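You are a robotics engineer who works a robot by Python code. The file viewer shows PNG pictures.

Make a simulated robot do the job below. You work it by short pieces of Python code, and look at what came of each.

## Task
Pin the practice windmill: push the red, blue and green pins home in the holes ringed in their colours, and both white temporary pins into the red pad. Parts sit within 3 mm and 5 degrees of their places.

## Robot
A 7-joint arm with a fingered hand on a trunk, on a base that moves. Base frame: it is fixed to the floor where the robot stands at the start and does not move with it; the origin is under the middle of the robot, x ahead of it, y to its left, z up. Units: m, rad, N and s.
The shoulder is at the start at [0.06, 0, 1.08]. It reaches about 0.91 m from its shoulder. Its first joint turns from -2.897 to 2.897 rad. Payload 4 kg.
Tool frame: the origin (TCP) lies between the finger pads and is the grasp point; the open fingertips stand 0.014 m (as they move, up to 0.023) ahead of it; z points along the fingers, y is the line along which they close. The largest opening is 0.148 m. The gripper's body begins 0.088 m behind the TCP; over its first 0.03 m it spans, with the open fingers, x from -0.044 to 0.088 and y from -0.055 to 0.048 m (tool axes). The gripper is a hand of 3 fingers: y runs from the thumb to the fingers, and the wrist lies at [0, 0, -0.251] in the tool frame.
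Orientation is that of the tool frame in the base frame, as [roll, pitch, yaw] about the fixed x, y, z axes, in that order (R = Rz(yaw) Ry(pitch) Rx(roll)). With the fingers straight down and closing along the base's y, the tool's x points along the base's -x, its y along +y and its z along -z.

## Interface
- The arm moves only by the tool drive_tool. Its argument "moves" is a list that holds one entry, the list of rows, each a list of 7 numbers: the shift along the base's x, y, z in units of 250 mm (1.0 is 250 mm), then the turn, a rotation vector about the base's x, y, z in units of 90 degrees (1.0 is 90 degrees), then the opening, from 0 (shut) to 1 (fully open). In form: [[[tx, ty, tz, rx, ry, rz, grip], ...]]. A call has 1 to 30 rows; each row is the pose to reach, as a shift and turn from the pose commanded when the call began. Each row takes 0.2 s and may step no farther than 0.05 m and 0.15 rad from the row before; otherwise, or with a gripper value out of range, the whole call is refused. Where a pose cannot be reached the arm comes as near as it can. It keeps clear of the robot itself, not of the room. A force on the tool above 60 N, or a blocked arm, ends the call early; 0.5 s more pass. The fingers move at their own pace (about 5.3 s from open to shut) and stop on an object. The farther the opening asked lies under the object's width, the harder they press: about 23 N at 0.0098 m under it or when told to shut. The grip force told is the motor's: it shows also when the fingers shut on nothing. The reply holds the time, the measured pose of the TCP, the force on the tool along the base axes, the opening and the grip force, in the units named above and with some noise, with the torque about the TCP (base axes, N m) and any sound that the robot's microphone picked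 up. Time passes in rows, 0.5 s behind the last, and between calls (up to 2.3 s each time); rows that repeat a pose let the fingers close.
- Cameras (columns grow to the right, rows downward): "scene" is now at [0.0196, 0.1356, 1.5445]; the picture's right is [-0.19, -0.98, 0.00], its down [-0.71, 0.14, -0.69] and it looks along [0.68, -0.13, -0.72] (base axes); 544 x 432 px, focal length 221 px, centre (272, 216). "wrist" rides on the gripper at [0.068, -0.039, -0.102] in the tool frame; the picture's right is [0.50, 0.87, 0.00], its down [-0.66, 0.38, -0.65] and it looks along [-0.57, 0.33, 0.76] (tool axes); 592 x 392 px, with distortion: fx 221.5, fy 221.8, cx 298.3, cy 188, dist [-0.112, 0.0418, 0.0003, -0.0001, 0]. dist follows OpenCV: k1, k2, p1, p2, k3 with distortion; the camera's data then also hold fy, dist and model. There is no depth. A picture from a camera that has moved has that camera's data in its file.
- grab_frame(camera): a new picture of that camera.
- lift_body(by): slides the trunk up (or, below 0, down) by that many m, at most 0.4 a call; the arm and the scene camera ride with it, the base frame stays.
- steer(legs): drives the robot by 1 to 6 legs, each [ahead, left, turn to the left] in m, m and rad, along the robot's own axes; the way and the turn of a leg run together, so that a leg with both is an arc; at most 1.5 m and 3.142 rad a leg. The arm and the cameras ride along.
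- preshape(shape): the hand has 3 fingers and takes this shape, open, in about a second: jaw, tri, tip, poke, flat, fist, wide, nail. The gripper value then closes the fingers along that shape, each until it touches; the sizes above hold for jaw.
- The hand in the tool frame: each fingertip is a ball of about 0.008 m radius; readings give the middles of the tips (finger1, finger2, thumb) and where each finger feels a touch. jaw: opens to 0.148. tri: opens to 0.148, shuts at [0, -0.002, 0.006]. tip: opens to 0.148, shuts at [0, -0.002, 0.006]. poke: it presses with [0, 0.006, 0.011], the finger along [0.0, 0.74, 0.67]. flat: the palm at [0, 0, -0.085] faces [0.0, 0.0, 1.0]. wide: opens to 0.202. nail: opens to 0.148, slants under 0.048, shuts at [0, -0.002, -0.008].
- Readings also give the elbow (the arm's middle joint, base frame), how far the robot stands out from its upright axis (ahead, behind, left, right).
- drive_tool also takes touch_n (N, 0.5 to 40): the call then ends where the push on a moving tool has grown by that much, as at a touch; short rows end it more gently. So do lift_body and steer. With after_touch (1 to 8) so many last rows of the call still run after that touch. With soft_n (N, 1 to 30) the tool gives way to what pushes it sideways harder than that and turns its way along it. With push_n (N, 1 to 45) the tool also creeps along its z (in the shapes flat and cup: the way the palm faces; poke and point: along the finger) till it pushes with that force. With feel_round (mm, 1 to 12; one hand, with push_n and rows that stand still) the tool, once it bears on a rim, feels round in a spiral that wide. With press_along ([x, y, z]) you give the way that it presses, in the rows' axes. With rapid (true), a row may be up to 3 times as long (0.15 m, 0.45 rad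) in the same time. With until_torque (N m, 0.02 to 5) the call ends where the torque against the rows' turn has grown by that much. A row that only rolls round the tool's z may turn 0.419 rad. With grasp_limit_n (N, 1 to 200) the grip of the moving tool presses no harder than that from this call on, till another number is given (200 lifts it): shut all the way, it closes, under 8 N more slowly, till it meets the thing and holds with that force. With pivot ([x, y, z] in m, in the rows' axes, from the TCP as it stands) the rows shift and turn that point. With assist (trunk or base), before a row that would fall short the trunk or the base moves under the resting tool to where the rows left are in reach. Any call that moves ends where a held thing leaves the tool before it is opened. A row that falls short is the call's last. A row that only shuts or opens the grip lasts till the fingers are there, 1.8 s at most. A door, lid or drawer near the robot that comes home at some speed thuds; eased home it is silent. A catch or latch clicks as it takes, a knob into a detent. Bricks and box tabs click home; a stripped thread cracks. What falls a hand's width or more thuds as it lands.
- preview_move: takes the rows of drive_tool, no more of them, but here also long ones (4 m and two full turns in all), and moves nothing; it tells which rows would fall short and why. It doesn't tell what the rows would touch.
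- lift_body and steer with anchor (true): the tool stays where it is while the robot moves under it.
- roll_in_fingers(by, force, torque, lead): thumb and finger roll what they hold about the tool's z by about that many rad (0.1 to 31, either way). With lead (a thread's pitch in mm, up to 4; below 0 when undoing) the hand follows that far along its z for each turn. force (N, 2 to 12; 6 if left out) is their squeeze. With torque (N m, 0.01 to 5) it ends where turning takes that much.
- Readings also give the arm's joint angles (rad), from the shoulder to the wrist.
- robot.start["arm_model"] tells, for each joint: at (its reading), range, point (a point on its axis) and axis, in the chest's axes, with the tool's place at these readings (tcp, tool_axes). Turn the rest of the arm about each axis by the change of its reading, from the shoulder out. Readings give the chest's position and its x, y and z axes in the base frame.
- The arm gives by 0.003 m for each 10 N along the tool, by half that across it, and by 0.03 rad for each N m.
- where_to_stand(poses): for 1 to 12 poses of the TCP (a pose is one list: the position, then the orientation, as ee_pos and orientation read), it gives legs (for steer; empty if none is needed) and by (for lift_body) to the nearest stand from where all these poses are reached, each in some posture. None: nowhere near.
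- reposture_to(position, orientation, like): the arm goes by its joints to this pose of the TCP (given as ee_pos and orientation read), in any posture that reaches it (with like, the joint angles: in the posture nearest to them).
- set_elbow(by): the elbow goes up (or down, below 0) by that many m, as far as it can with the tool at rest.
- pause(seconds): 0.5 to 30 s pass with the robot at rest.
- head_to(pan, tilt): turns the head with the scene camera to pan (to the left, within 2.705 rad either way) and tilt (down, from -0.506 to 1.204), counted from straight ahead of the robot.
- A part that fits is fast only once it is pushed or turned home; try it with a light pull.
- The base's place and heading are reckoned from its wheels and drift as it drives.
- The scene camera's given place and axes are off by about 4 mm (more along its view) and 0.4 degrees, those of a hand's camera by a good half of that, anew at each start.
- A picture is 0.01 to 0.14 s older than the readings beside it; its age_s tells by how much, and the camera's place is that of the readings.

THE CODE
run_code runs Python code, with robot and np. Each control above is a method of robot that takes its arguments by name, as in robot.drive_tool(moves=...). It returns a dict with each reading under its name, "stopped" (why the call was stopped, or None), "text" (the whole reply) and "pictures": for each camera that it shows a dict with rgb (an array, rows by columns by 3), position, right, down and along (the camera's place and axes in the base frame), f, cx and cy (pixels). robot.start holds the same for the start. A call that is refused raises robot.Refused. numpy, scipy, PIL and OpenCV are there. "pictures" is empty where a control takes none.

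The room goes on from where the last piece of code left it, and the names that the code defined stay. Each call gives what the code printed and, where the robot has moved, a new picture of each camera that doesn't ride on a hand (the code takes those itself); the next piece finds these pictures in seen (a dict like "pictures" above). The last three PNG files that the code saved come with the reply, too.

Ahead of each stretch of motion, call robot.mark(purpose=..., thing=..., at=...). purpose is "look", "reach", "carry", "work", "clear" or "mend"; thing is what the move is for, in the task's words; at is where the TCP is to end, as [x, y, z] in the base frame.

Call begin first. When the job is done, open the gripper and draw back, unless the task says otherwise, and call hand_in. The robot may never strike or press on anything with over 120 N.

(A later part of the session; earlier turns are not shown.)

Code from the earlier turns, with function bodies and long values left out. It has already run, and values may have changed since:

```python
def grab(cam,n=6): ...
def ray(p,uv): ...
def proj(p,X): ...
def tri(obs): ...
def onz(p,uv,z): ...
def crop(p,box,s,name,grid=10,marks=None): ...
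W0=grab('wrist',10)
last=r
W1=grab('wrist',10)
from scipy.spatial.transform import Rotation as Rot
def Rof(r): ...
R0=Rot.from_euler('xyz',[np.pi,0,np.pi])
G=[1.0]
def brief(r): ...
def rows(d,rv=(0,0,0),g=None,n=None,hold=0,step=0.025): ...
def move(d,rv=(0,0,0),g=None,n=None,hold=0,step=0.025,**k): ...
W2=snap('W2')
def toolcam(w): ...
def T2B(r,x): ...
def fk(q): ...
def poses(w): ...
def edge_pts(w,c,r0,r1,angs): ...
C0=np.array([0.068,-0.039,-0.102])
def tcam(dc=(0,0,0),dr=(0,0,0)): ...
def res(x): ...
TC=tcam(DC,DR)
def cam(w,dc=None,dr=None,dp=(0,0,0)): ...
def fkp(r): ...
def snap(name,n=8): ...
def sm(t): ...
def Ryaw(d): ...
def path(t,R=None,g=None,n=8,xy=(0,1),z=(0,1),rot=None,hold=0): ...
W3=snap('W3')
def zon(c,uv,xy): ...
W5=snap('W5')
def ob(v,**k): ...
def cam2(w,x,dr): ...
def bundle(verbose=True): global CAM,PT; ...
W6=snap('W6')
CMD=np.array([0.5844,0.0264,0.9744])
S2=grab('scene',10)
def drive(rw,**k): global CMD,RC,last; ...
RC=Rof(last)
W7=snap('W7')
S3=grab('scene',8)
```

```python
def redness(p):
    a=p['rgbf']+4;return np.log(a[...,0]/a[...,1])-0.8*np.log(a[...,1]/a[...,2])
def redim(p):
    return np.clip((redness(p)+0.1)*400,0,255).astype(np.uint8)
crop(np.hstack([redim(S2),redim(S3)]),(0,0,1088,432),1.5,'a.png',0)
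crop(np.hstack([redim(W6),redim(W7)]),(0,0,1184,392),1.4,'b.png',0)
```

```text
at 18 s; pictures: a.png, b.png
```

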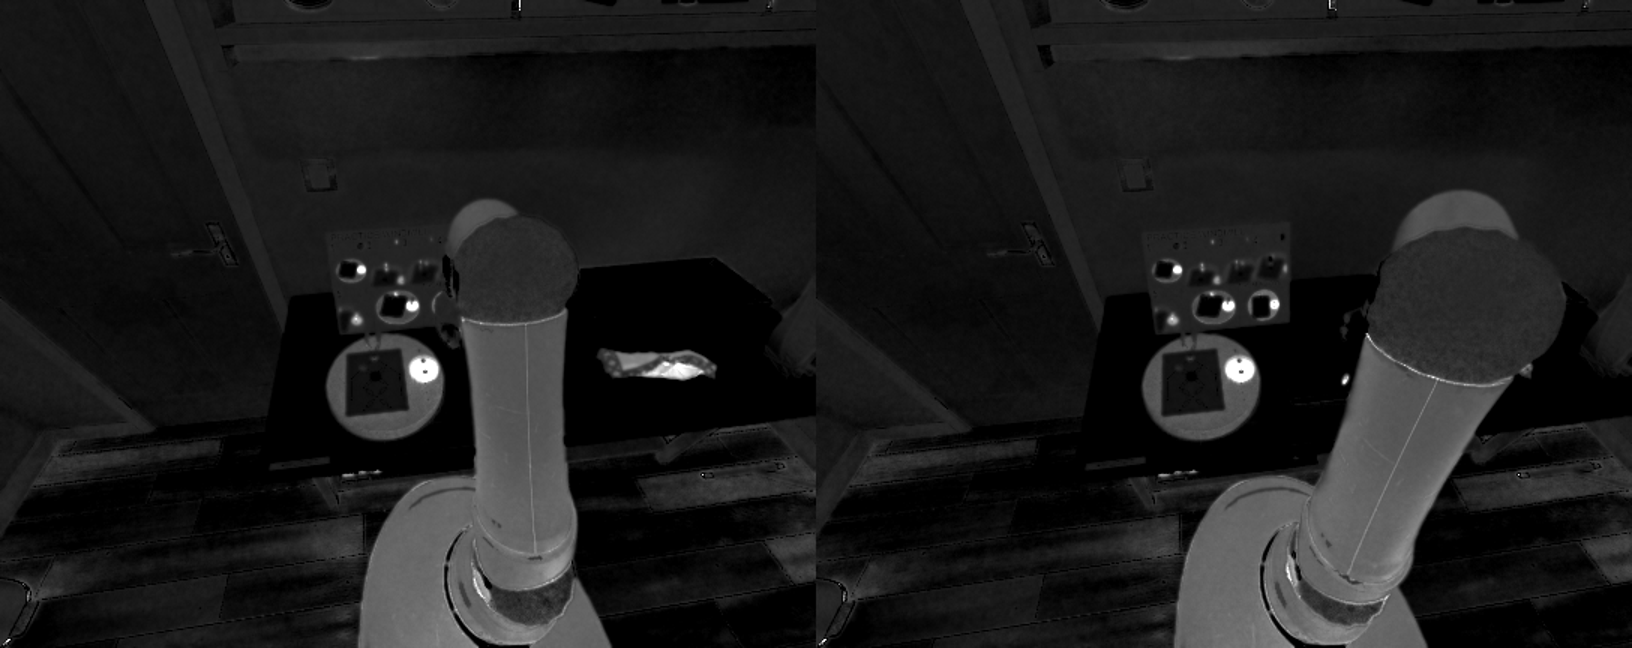

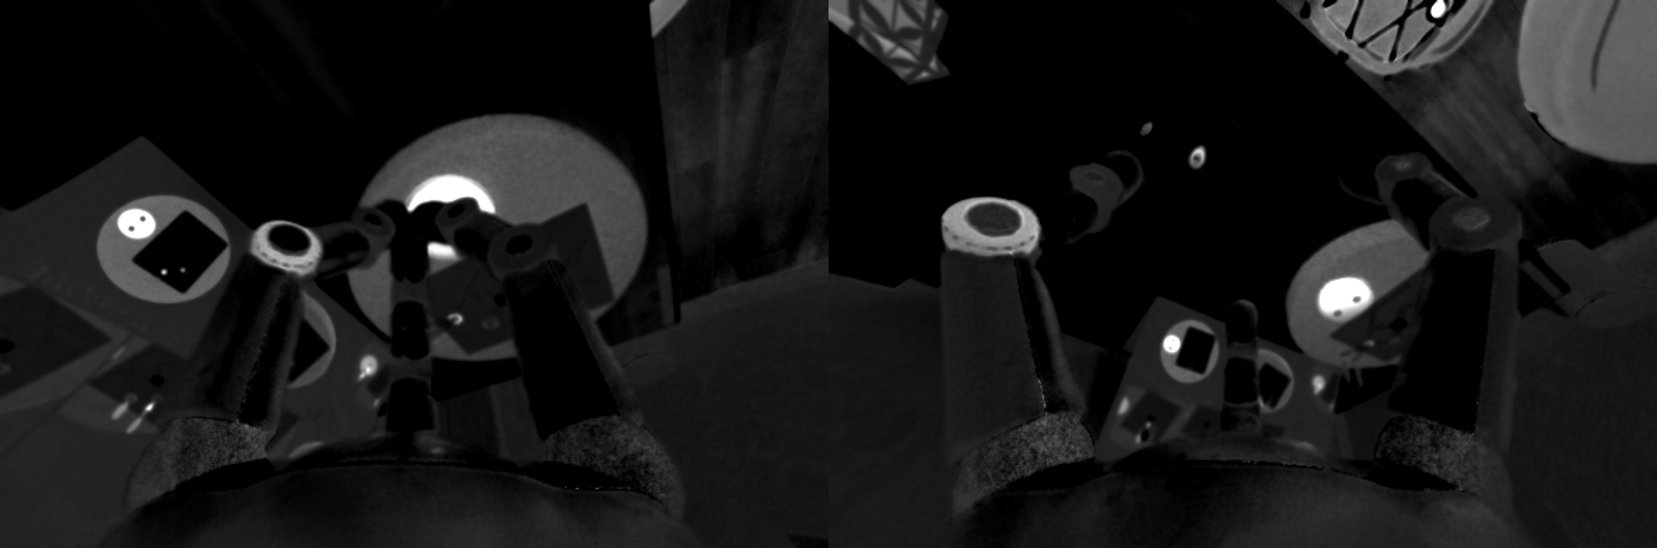

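```python
robot.mark(purpose='look',thing='red pin',at=list(CMD))
def redness(p):
    a=p['rgbf']+6;return np.log(a[...,0]/np.maximum(a[...,1],a[...,2]))-0.8*np.abs(np.log(a[...,1]/a[...,2]))
r=robot.head_to(pan=-1.6,tilt=1.1);print(r['clock'])
S4=grab('scene',8)
crop(S4,(0,0,544,432),2.4,'a.png',50)
crop(redim(S4),(0,0,544,432),2,'b.png',50)
```

```text
19.7
Traceback (most recent call last):
  File "code24", line 8, in <module>
    crop(redim(S4),(0,0,544,432),2,'b.png',50)
    ~~~~^^^^^^^^^^^^^^^^^^^^^^^^^^^^^^^^^^^^^^
  File "code2", line 33, in crop
    x=(u-box[0]+.5)*s; d.line([(x,0),(x,8)],fill=(255,0,255)); d.text((x+2,8),str(u),fill=(255,0,255))
                       ~~~~~~^^^^^^^^^^^^^^^^^^^^^^^^^^^^^^^^
TypeError: color must be int or single-element tuple
at 20 s; pictures: scene, a.png
```

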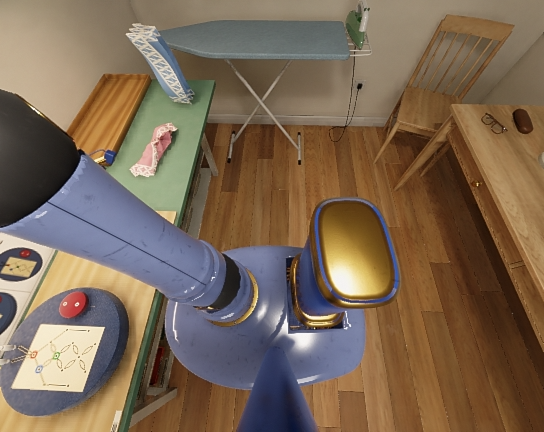

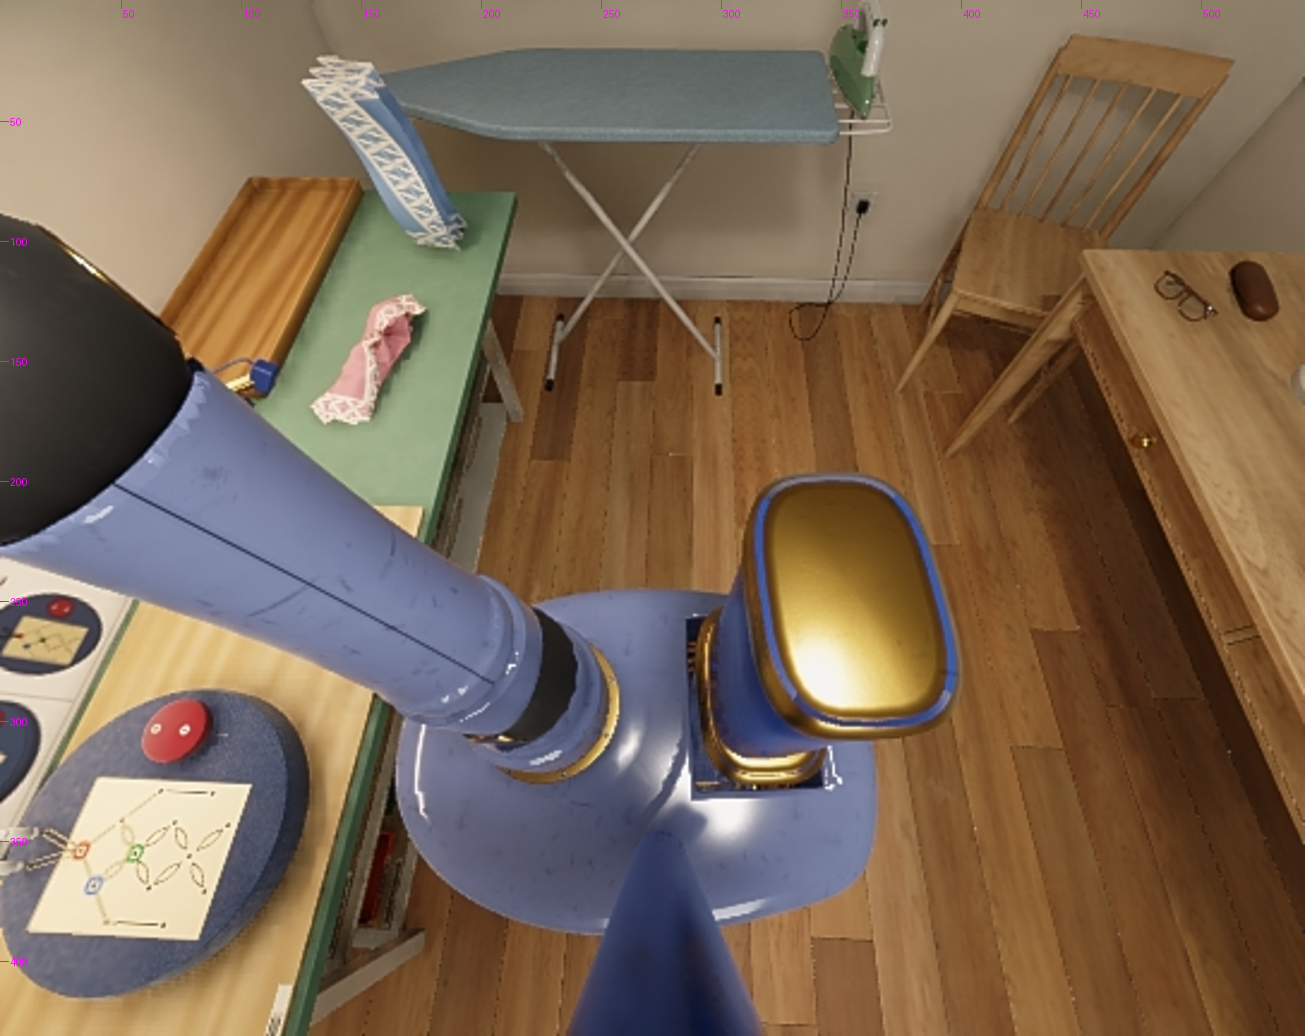

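```python
def redim(p):
    return np.repeat(np.clip((redness(p)+0.15)*500,0,255).astype(np.uint8)[...,None],3,2)
crop(redim(S4),(0,0,544,432),2.2,'b.png',50)
crop(S4,(170,100,400,270),5.5,'a.png',20)
crop(S4,(0,220,200,432),5,'c.png',20)
```

```text
at 20 s; pictures: b.png, a.png, c.png
```

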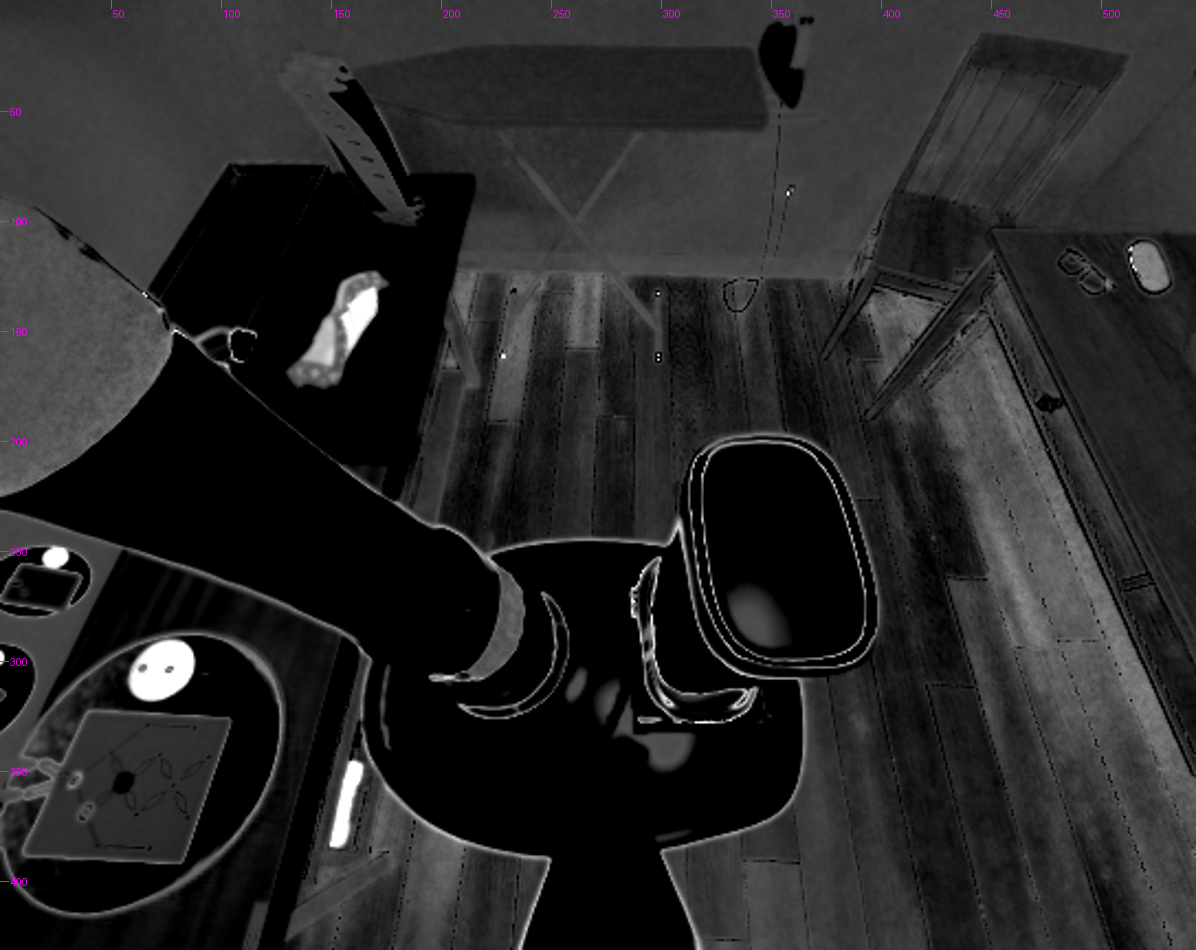

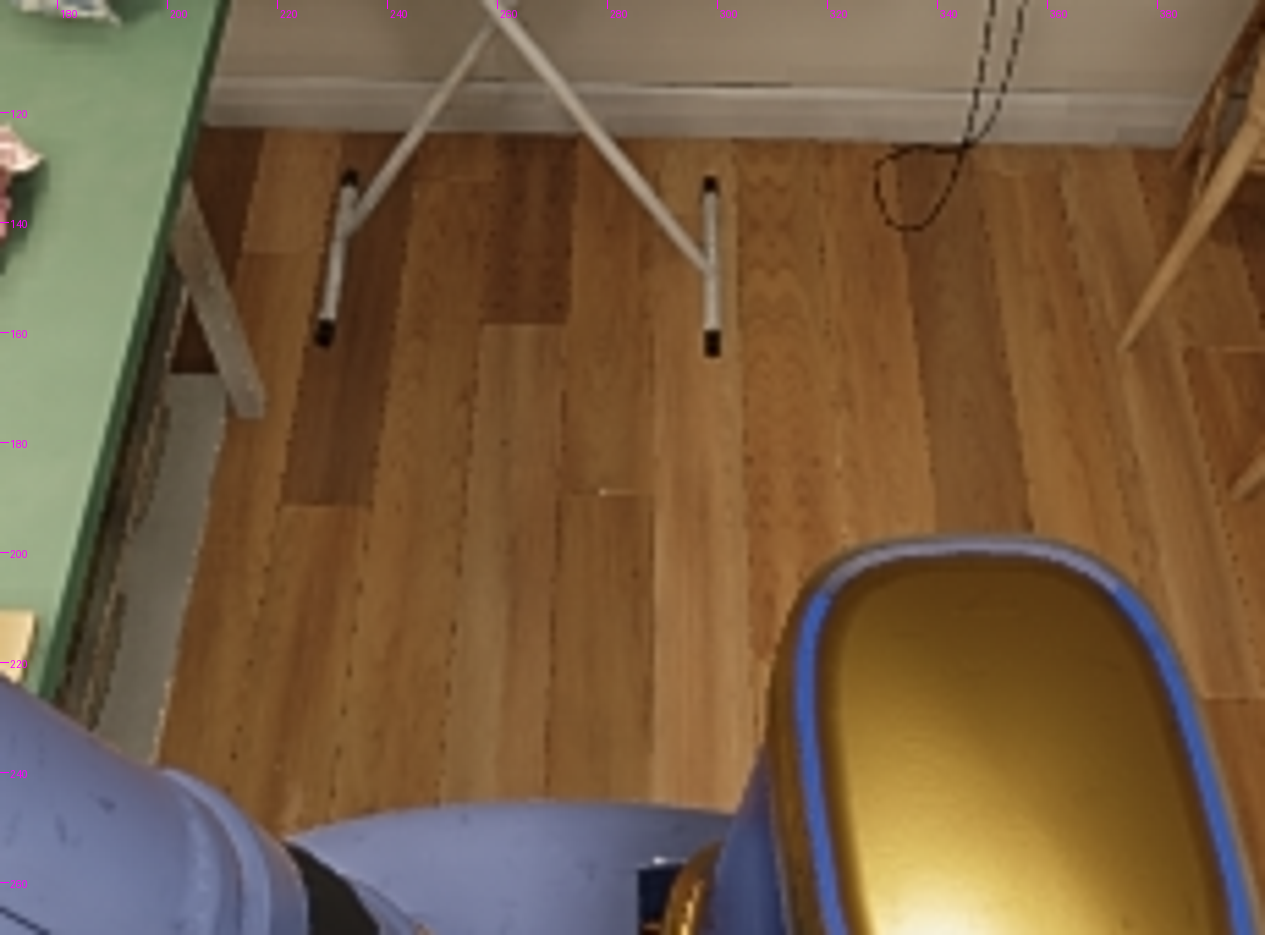

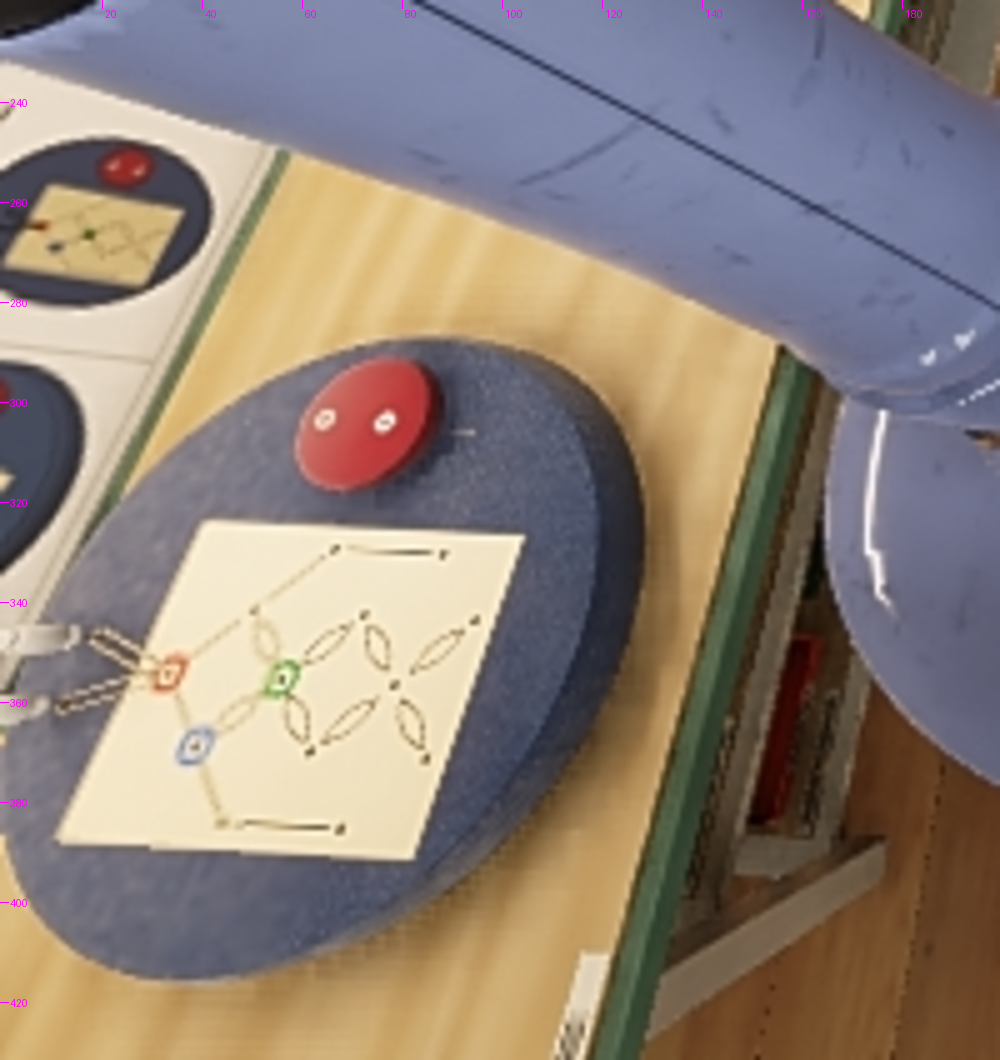

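```python
t=[0.30,-0.40,1.04]
rw=path(t,Ryaw(80),g=1.0,n=16)
print(robot.preview_move(moves=[rw])['text'])
robot.mark(purpose='look',thing='red pin',at=t)
drive(rw)
W8=snap('W8')
crop(W8,(0,0,592,392),2.2,'a.png',50)
crop(redim(W8),(0,0,592,392),2,'b.png',50)
```

```text
would fall short: row 12, 13, 14, 15, 16 (row 12: joint 6, 7 at its end (1 is at the shoulder); short by 0.005 m and 0.017 rad; another posture of the arm reaches the last pose; with assist the robot looks for a place from which the rows are in reach)
fingertips at the last pose, as now bent (base frame): [[0.266, -0.44, 1.034], [0.282, -0.351, 1.034], [0.351, -0.409, 1.034]]
clock: 23.7
ee_pos: [0.3292, -0.3545, 1.0406]
orientation: [-3.138, 0.0, -1.986]
contact_force: [-0.5, -0.8, -0.5]
torque: [0.01, 0.0, 0.0]
opening: 0.1466
gripper_force: 0.0
fingertips: [[0.0709, 0.0404, 0.0058], [-0.072, 0.0404, 0.0051], [-0.0003, -0.0814, 0.0065]]
joint angles: [1.97, 1.417, 2.025, 1.614, -1.382, 2.009, -3.005]
out of reach, approached as far as the arm can: row 12 (row 12: joint 6, 7 at its end (1 is at the shoulder); short by 0.005 m and 0.017 rad)
joints allow a turn about the tool's z of: [6.283, 0.0]
robot x, y, heading: [0.0995, 0.0767, -0.001]
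chest position: [0.0997, 0.0776, 1.0806]
CMD [ 0.3  -0.4   1.04] fk [ 0.3308 -0.3544  1.0414]
at 24 s; pictures: scene, a.png, b.png
```

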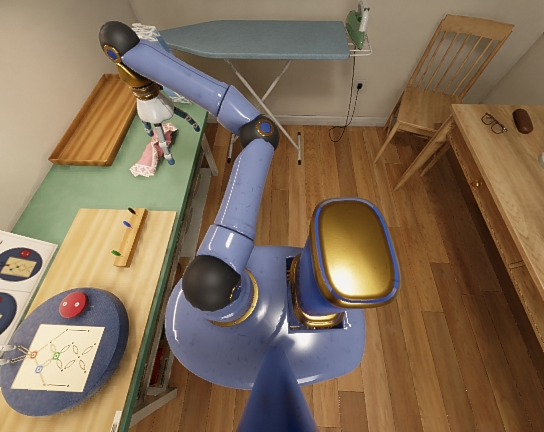

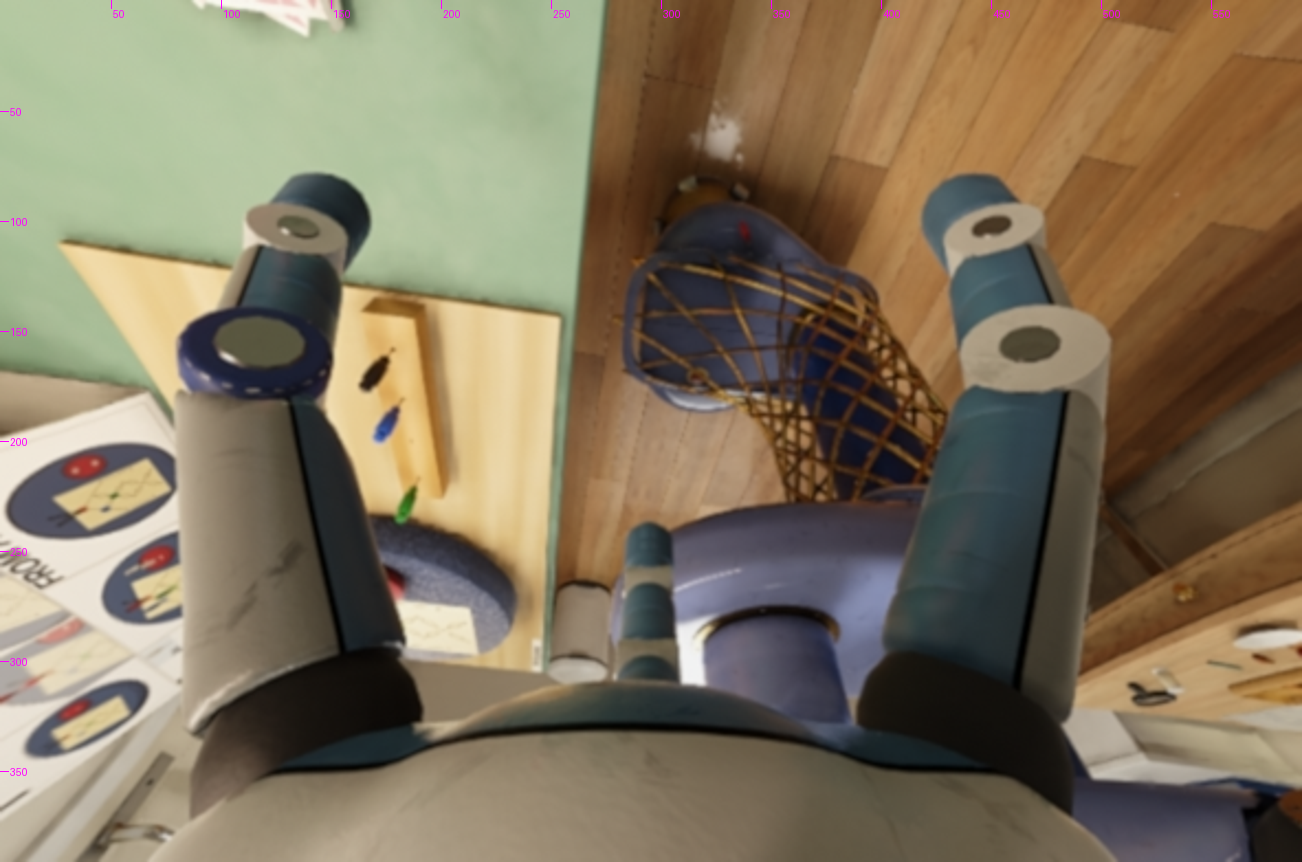

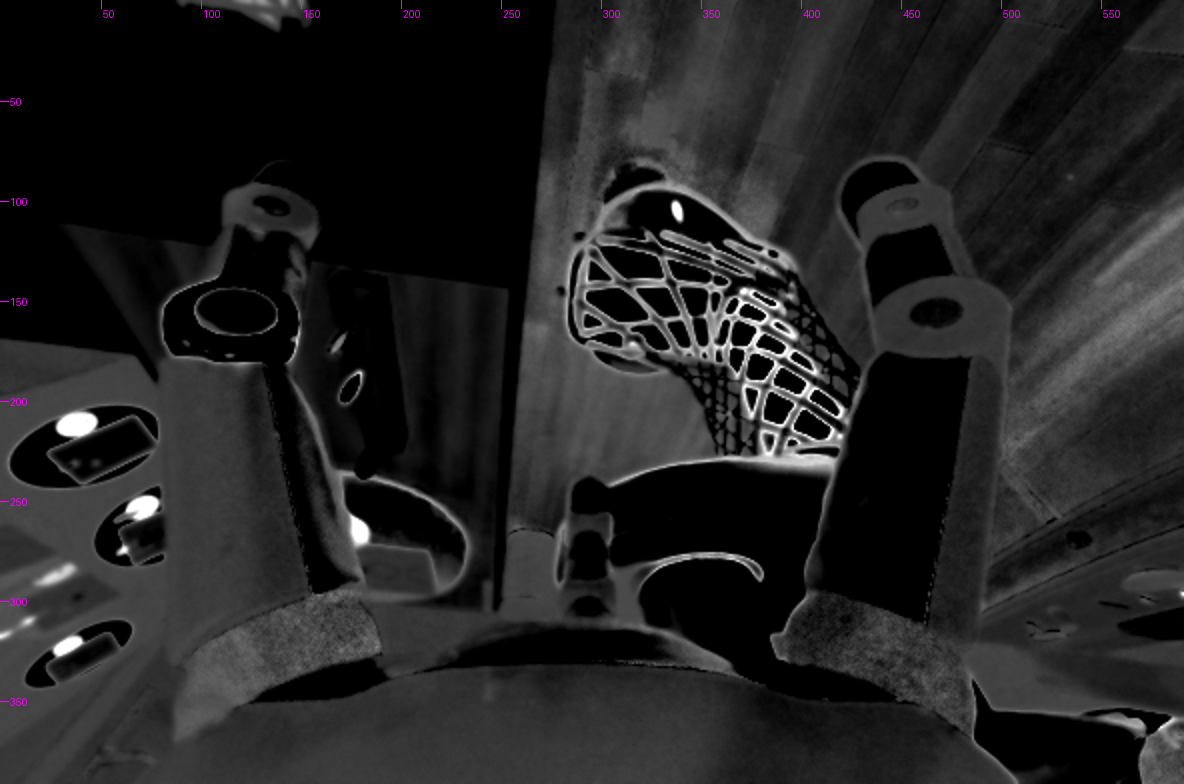

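```python
CMD=0.5*(fkp(last)+[0,0.0007,0])+0.5*np.array(last['ee_pos']);RC=Rof(last);W8['cmd']=CMD.copy();W8['R']=RC
crop(W8,(275,60,425,210),7,'a.png',10)
crop(W8,(320,85,360,125),20,'b.png',5)
for z in (0.15,0.2,0.25,0.3,0.35,0.4):
    X=onz(cam(W8),(338,104.5),z);print(X,[np.round(proj(cam(w),X)) for w in (W1,W2,W3,W5,W7)],proj(W0,X-[0.1,0.077,0]))
crop(W0,(280,0,460,100),6,'c.png',10)
```

```text
[ 0.1212 -0.0965  0.15  ] [array([339., -54.]), array([ 394., -152.]), array([429., -74.]), array([415., -64.]), array([369., -81.])] [340.5298 -52.4397]
[ 0.1319 -0.1133  0.2   ] [array([336., -57.]), array([ 394., -169.]), array([434., -88.]), array([418., -75.]), array([366., -87.])] [336.6934 -55.6926]
[ 0.1427 -0.13    0.25  ] [array([331., -61.]), array([ 394., -192.]), array([ 441., -106.]), array([421., -89.]), array([364., -94.])] [332.3959 -59.3671]
[ 0.1535 -0.1467  0.3   ] [array([326., -65.]), array([ 394., -222.]), array([ 449., -131.]), array([ 426., -106.]), array([ 360., -103.])] [327.5472 -63.5562]
[ 0.1643 -0.1635  0.35  ] [array([321., -70.]), array([ 396., -264.]), array([ 462., -165.]), array([ 432., -129.]), array([ 357., -113.])] [322.0319 -68.3842]
[ 0.1751 -0.1802  0.4   ] [array([314., -76.]), array([ 398., -325.]), array([ 482., -219.]), array([ 442., -162.]), array([ 353., -125.])] [315.6979 -74.0222]
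at 24 s; pictures: a.png, b.png, c.png
```

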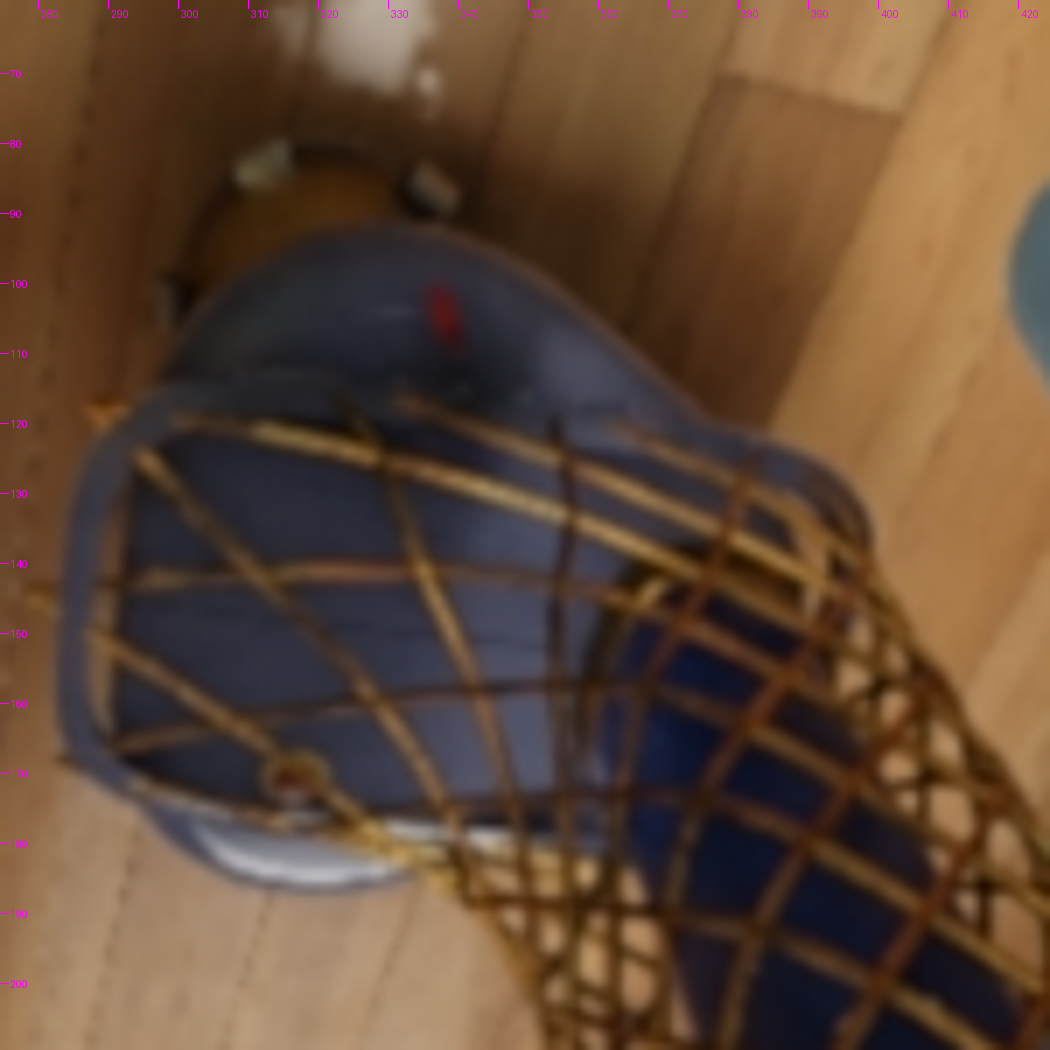

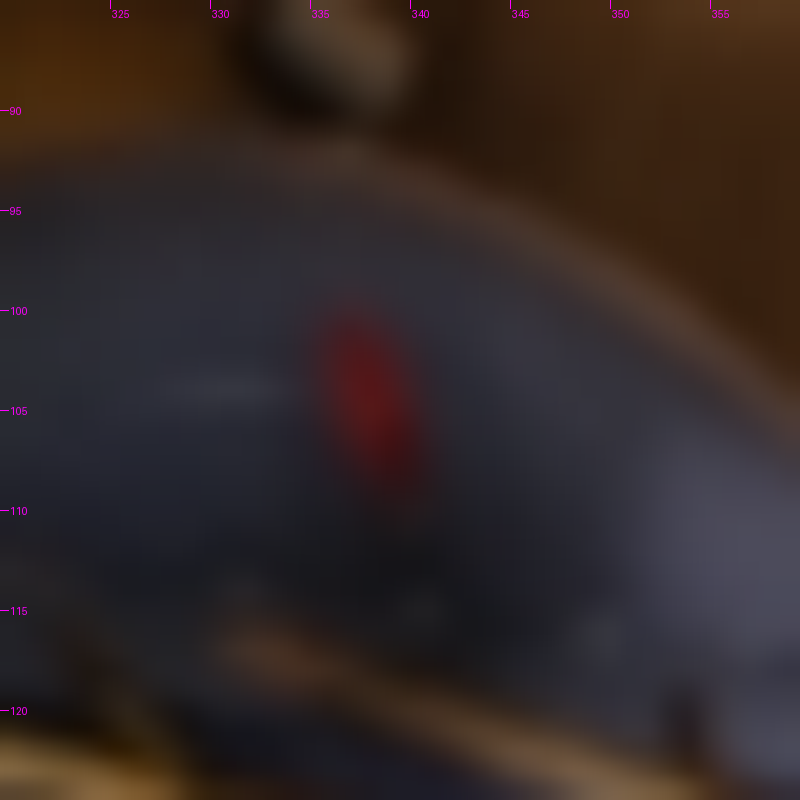

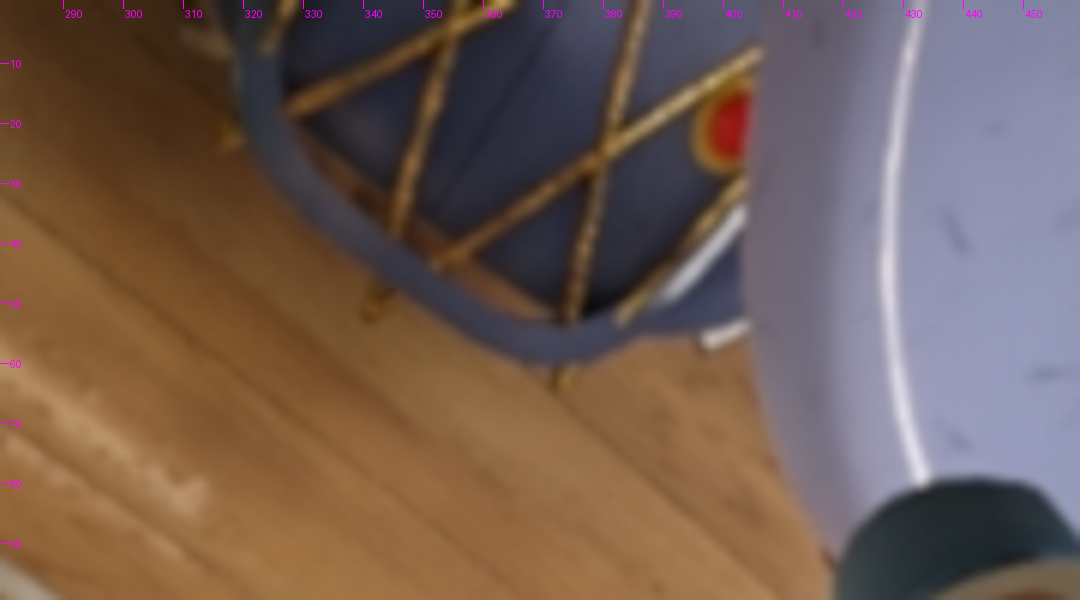

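```python
def Rfrom(z,y):
    z=np.array(z,float);z/=np.linalg.norm(z);y=np.array(y,float);y=y-z*(y@z);y/=np.linalg.norm(y)
    return Rot.from_matrix(np.stack([np.cross(y,z),y,z],1))
def prev(t,R,g=None):
    rv=(R*RC.inv()).as_rotvec()
    return robot.preview_move(moves=[[[float(x) for x in list((np.array(t)-CMD)/.25)+list(rv/(np.pi/2))+[G[0] if g is None else g]]]])['text'].split('\n')[0]
import time
for z in (0.25,0.3,0.35,0.4,0.45):
    X=onz(cam(W8),(338,104.5),z)
    for zz in [(0,0.7,-0.7)]:
        t0=time.time()
        print(X,zz,prev(X+[0,0,0.008],Rfrom(zz,(1,0,0)),0.15),time.time()-t0)
```

```text
[ 0.1427 -0.13    0.25  ] (0, 0.7, -0.7) would fall short: row 1 (row 1: joint 2 at its end (1 is at the shoulder); short by 0.153 m and 0.506 rad; no clear posture reaches the last pose from here; it does with the base 0.071 m ahead and 0.071 to the left and the trunk moved by -0.3; with assist the robot looks for a place from which the rows are in reach) 0.3234257698059082
[ 0.1535 -0.1467  0.3   ] (0, 0.7, -0.7) would fall short: row 1 (row 1: joint 2 at its end (1 is at the shoulder); short by 0.11 m and 0.384 rad; the last pose is in reach with the trunk moved by -0.15 m; with assist the robot looks for a place from which the rows are in reach) 0.20415639877319336
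[ 0.1643 -0.1635  0.35  ] (0, 0.7, -0.7) would fall short: row 1 (row 1: joint 2 at its end (1 is at the shoulder); short by 0.064 m and 0.244 rad; the last pose is in reach with the trunk moved by -0.1 m; with assist the robot looks for a place from which the rows are in reach) 0.2066042423248291
[ 0.1751 -0.1802  0.4   ] (0, 0.7, -0.7) would fall short: row 1 (row 1: joint 2 at its end (1 is at the shoulder); short by 0.021 m and 0.087 rad; the last pose is in reach with the trunk moved by -0.1 m; with assist the robot looks for a place from which the rows are in reach) 0.17110610008239746
[ 0.1859 -0.197   0.45  ] (0, 0.7, -0.7) every row is in reach 0.15907692909240723
at 24 s; pictures: scene
```

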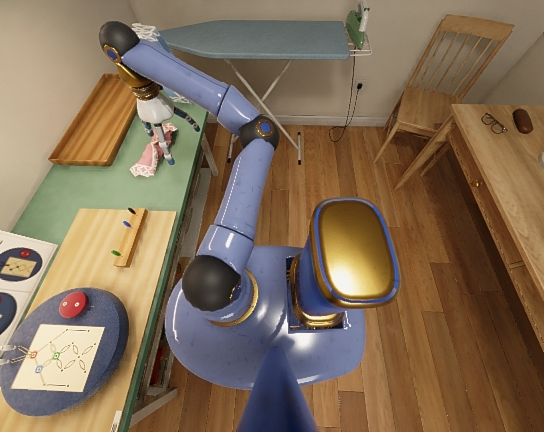

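```python
def ok(txt): return 'no clear posture' not in txt
def short(txt):
    if 'every row' in txt: return 'ok'
    if 'no clear' in txt: return 'NO'
    if 'trunk moved by' in txt: return txt.split('trunk moved by')[1].split(' m')[0]
    return 'post'
for xy in [(0.15,-0.14),(0.15,-0.2),(0.15,-0.26),(0.15,-0.32)]:
    for zz,yy in [((0,0,-1),(1,0,0)),((0,0,-1),(-1,0,0)),((0,0.7,-0.7),(1,0,0))]:
        print(xy,zz,yy,[(z,short(prev([*xy,z],Rfrom(zz,yy),0.15))) for z in (0.22,0.24,0.26,0.27,0.28,0.29,0.3,0.32,0.35,0.4)])
```

```text
(0.15, -0.14) (0, 0, -1) (1, 0, 0) [(0.22, 'NO'), (0.24, 'NO'), (0.26, 'NO'), (0.27, 'NO'), (0.28, ' -0.05'), (0.29, ' -0.05'), (0.3, ' -0.05'), (0.32, 'ok'), (0.35, 'ok'), (0.4, 'ok')]
(0.15, -0.14) (0, 0, -1) (-1, 0, 0) [(0.22, 'NO'), (0.24, 'NO'), (0.26, 'NO'), (0.27, 'NO'), (0.28, ' -0.05'), (0.29, ' -0.05'), (0.3, ' -0.05'), (0.32, 'post'), (0.35, 'post'), (0.4, 'post')]
(0.15, -0.14) (0, 0.7, -0.7) (1, 0, 0) [(0.22, 'NO'), (0.24, 'NO'), (0.26, 'NO'), (0.27, 'NO'), (0.28, ' -0.15'), (0.29, ' -0.15'), (0.3, ' -0.15'), (0.32, ' -0.15'), (0.35, ' -0.1'), (0.4, ' -0.05')]
(0.15, -0.2) (0, 0, -1) (1, 0, 0) [(0.22, 'NO'), (0.24, 'NO'), (0.26, 'NO'), (0.27, 'NO'), (0.28, ' -0.05'), (0.29, ' -0.05'), (0.3, ' -0.05'), (0.32, 'ok'), (0.35, 'ok'), (0.4, 'ok')]
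(0.15, -0.2) (0, 0, -1) (-1, 0, 0) [(0.22, 'NO'), (0.24, 'NO'), (0.26, 'NO'), (0.27, 'NO'), (0.28, ' -0.05'), (0.29, ' -0.05'), (0.3, ' -0.05'), (0.32, 'post'), (0.35, 'post'), (0.4, 'post')]
(0.15, -0.2) (0, 0.7, -0.7) (1, 0, 0) [(0.22, 'NO'), (0.24, ' -0.25'), (0.26, ' -0.25'), (0.27, ' -0.25'), (0.28, ' -0.25'), (0.29, ' -0.2'), (0.3, ' -0.2'), (0.32, ' -0.2'), (0.35, ' -0.15'), (0.4, ' -0.1')]
(0.15, -0.26) (0, 0, -1) (1, 0, 0) [(0.22, ' -0.1'), (0.24, ' -0.1'), (0.26, ' -0.1'), (0.27, ' -0.05'), (0.28, ' -0.05'), (0.29, ' -0.05'), (0.3, ' -0.05'), (0.32, 'ok'), (0.35, 'ok'), (0.4, 'ok')]
(0.15, -0.26) (0, 0, -1) (-1, 0, 0) [(0.22, 'NO'), (0.24, 'NO'), (0.26, 'NO'), (0.27, 'NO'), (0.28, ' -0.05'), (0.29, ' -0.05'), (0.3, ' -0.05'), (0.32, 'post'), (0.35, 'post'), (0.4, 'post')]
(0.15, -0.26) (0, 0.7, -0.7) (1, 0, 0) [(0.22, ' -0.35'), (0.24, ' -0.35'), (0.26, ' -0.35'), (0.27, ' -0.3'), (0.28, ' -0.3'), (0.29, ' -0.3'), (0.3, ' -0.3'), (0.32, ' -0.25'), (0.35, ' -0.25'), (0.4, ' -0.2')]
(0.15, -0.32) (0, 0, -1) (1, 0, 0) [(0.22, ' -0.15'), (0.24, ' -0.15'), (0.26, ' -0.1'), (0.27, ' -0.1'), (0.28, ' -0.1'), (0.29, ' -0.1'), (0.3, ' -0.1'), (0.32, ' -0.05'), (0.35, 'ok'), (0.4, 'ok')]
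(0.15, -0.32) (0, 0, -1) (-1, 0, 0) [(0.22, ' -0.15'), (0.24, ' -0.15'), (0.26, ' -0.1'), (0.27, ' -0.1'), (0.28, ' -0.1'), (0.29, ' -0.1'), (0.3, ' -0.1'), (0.32, ' -0.05'), (0.35, 'post'), (0.4, 'post')]
(0.15, -0.32) (0, 0.7, -0.7) (1, 0, 0) [(0.22, ' -0.35'), (0.24, ' -0.45'), (0.26, ' -0.45'), (0.27, ' -0.3'), (0.28, ' -0.4'), (0.29, ' -0.4'), (0.3, ' -0.4'), (0.32, ' -0.25'), (0.35, ' -0.35'), (0.4, ' -0.3')]
at 24 s; pictures: scene
```

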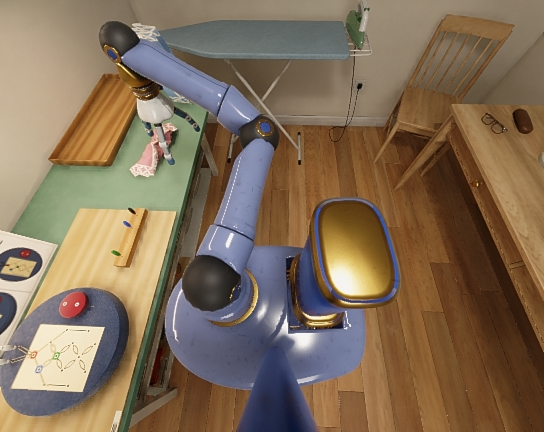

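```python
from scipy.interpolate import PchipInterpolator
def yaw_of(R): return np.degrees((R*R0.inv()).as_rotvec()[2])
def rel(P_,R_,g):
    return [[float(x) for x in list((np.array(p)-CMD)/.25)+list(np.array(rv)/(np.pi/2))+[g]] for p,rv in zip(P_,R_)]
y0=yaw_of(RC);print(y0,CMD)
way=np.array([CMD,[0.22,-0.40,0.97],[0.17,-0.42,0.80],[0.16,-0.40,0.60],[0.16,-0.32,0.44],[0.16,-0.19,0.38]])
sp=PchipInterpolator(np.linspace(0,1,len(way)),way)
N=44;u=np.arange(1,N+1)/N
PP=sp(u);YY=np.radians((-245-y0))*u
rw=rel(PP,[[0,0,a] for a in YY],0.4)
print(robot.preview_move(moves=[rw[1::2]])['text'])
print(robot.preview_move(moves=[rw[:22]])['text'])
```

```text
66.21050734286914 [ 0.33   -0.3545  1.041 ]
every row is in reach
fingertips at the last pose, as now bent (base frame): [[0.152, -0.273, 0.373], [0.092, -0.144, 0.374], [0.233, -0.156, 0.373]]
every row is in reach
fingertips at the last pose, as now bent (base frame): [[0.202, -0.344, 0.692], [0.203, -0.486, 0.693], [0.08, -0.416, 0.693]]
at 24 s; pictures: scene
```

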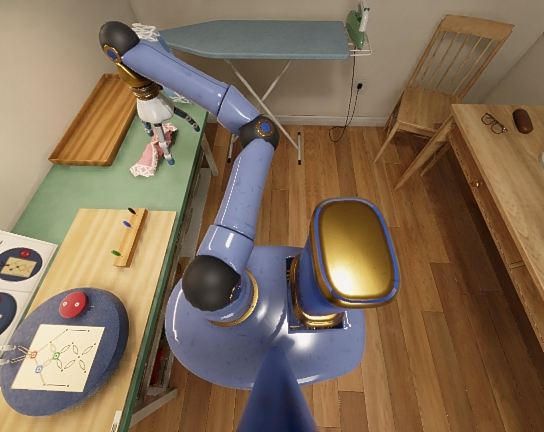

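```python
robot.mark(purpose='mend',thing='red pin',at=[0.15,-0.135,0.28])
drive(rw[:28])
W9=snap('W9')
crop(W9,(0,0,592,392),2,'a.png',50)
print(last['elbow'])
```

```text
clock: 30.5
ee_pos: [0.1577, -0.3932, 0.5667]
orientation: [3.141, -0.001, 0.846]
contact_force: [-0.3, 0.6, 0.2]
torque: [0.0, 0.0, -0.01]
opening: 0.0585
gripper_force: 0.0
fingertips: [[0.0321, 0.0191, 0.0061], [-0.0329, 0.0187, 0.0059], [0.0001, -0.0379, 0.0064]]
joint angles: [2.272, 1.775, 1.025, 1.468, -1.747, 1.016, 0.028]
joints allow a turn about the tool's z of: [2.967, -2.967]
robot x, y, heading: [0.0995, 0.0767, -0.001]
chest position: [0.0996, 0.0776, 1.081]
CMD [ 0.16   -0.3918  0.5668] fk [ 0.159  -0.3938  0.5672]
[-0.0239, -0.1925, 0.9902]
at 31 s; pictures: scene, a.png
```

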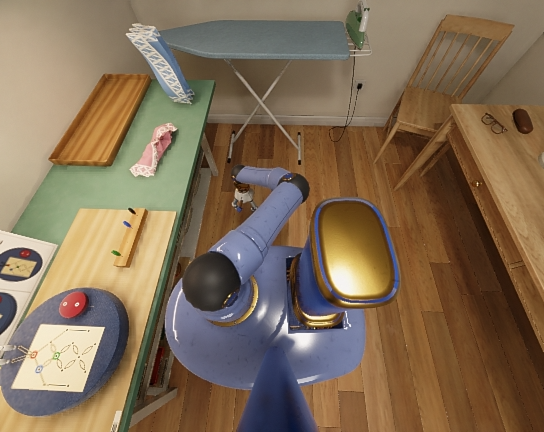

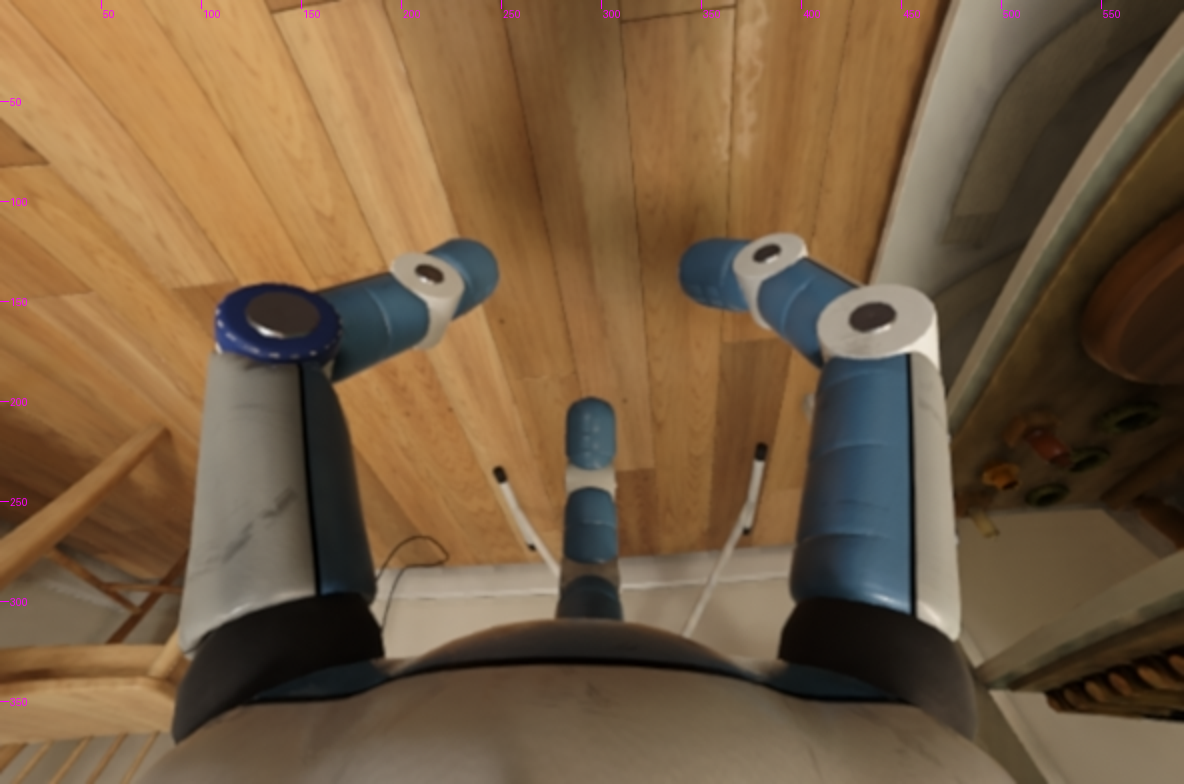

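```python
rw=rel(PP[28:],[[0,0,a-YY[27]] for a in YY[28:]],0.4)
tx=robot.preview_move(moves=[rw])['text'];print(tx)
if 'every row' in tx:
    drive(rw)
    W10=snap('W10')
    crop(W10,(0,0,592,392),2,'a.png',50)
```

```text
every row is in reach
fingertips at the last pose, as now bent (base frame): [[0.155, -0.228, 0.373], [0.128, -0.169, 0.373], [0.193, -0.175, 0.373]]
clock: 34.1
ee_pos: [0.16, -0.1916, 0.3792]
orientation: [-3.14, -0.004, -1.132]
contact_force: [0.0, 0.8, -0.3]
torque: [-0.01, 0.01, 0.01]
opening: 0.0585
gripper_force: 0.2
fingertips: [[0.0321, 0.0191, 0.0061], [-0.0329, 0.0187, 0.0059], [0.0, -0.0374, 0.0059]]
joint angles: [2.309, 2.042, 0.527, 1.546, -2.346, 0.674, 2.601]
joints allow a turn about the tool's z of: [0.349, -6.283]
robot x, y, heading: [0.0995, 0.0767, -0.001]
chest position: [0.0997, 0.0776, 1.081]
CMD [ 0.16 -0.19  0.38] fk [ 0.1596 -0.1923  0.3803]
at 34 s; pictures: scene, a.png
```

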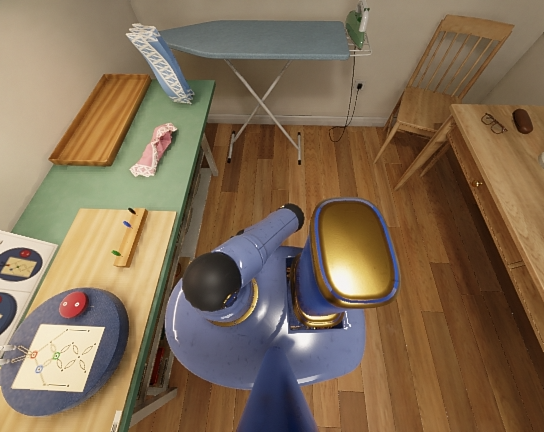

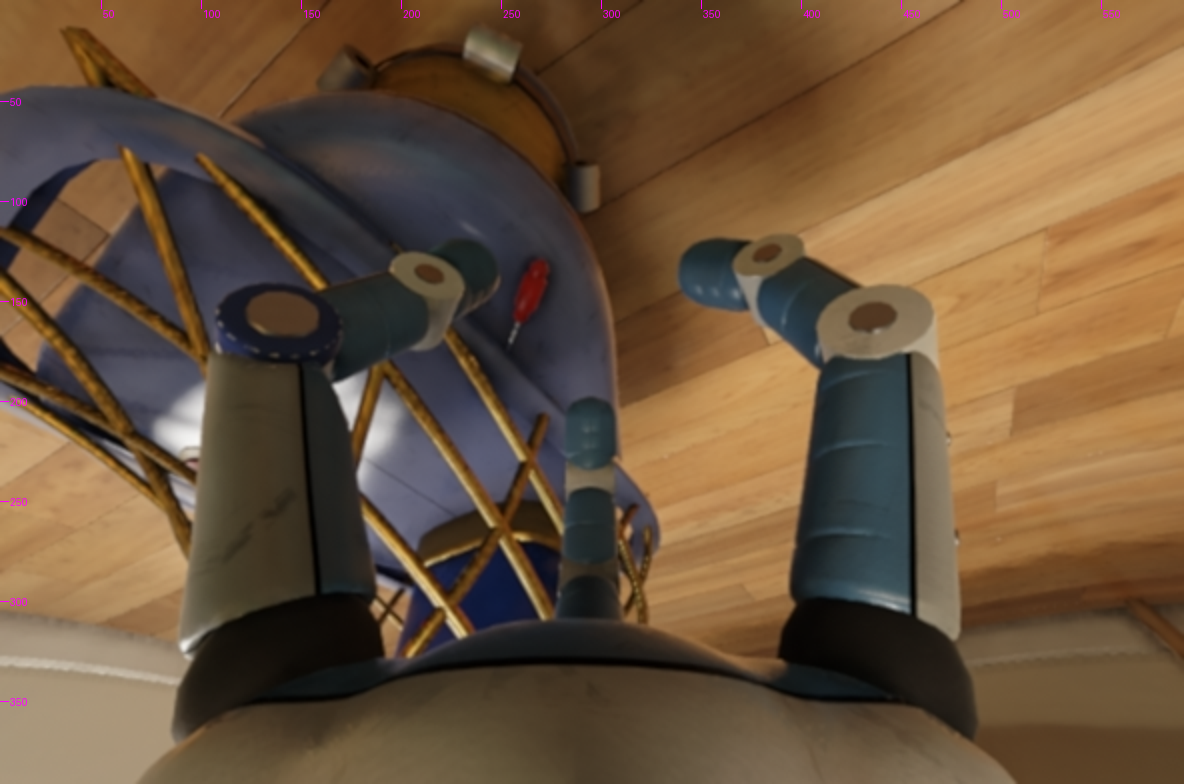

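```python
def camr(w):
    r=w['r'];R=Rof(r)
    p=0.5*(fkp(r)+[0,0.0007,0])+0.25*(np.array(r['ee_pos'])+[0.0007,0,0])+0.25*(w['position']-R.apply(C0)+[0.0007,0,0])
    o=dict(TC);o['tcp']=p;o['R']=R;o['position']=p+R.apply(TC['position'])
    for k in ('right','down','along'):o[k]=R.apply(TC[k])
    return o
crop(W10,(235,115,300,185),14,'a.png',5)
print(tri([(camr(W10),(265.8,144.5)),(camr(W8),(338,104.5))]))
for z in (0.24,0.25,0.26,0.27):
    X=np.array([onz(camr(W10),u,z) for u in [(271,129),(260,160.5),(253,177)]]);print(z,X[:,:2].ravel(),np.linalg.norm(np.diff(X,axis=0),axis=1))
```

```text
(array([ 0.1493, -0.1446,  0.2862]), [array([-2.7,  0. ]), array([ 0.5, -0.5])])
0.24 [ 0.1432 -0.1441  0.1169 -0.1043  0.1019 -0.0784] [0.0477 0.03  ]
0.25 [ 0.1463 -0.1479  0.1212 -0.1097  0.1068 -0.0849] [0.0457 0.0287]
0.26 [ 0.1495 -0.1518  0.1254 -0.1152  0.1116 -0.0914] [0.0438 0.0275]
0.27 [ 0.1526 -0.1556  0.1296 -0.1207  0.1165 -0.0979] [0.0418 0.0262]
at 34 s; pictures: a.png
```

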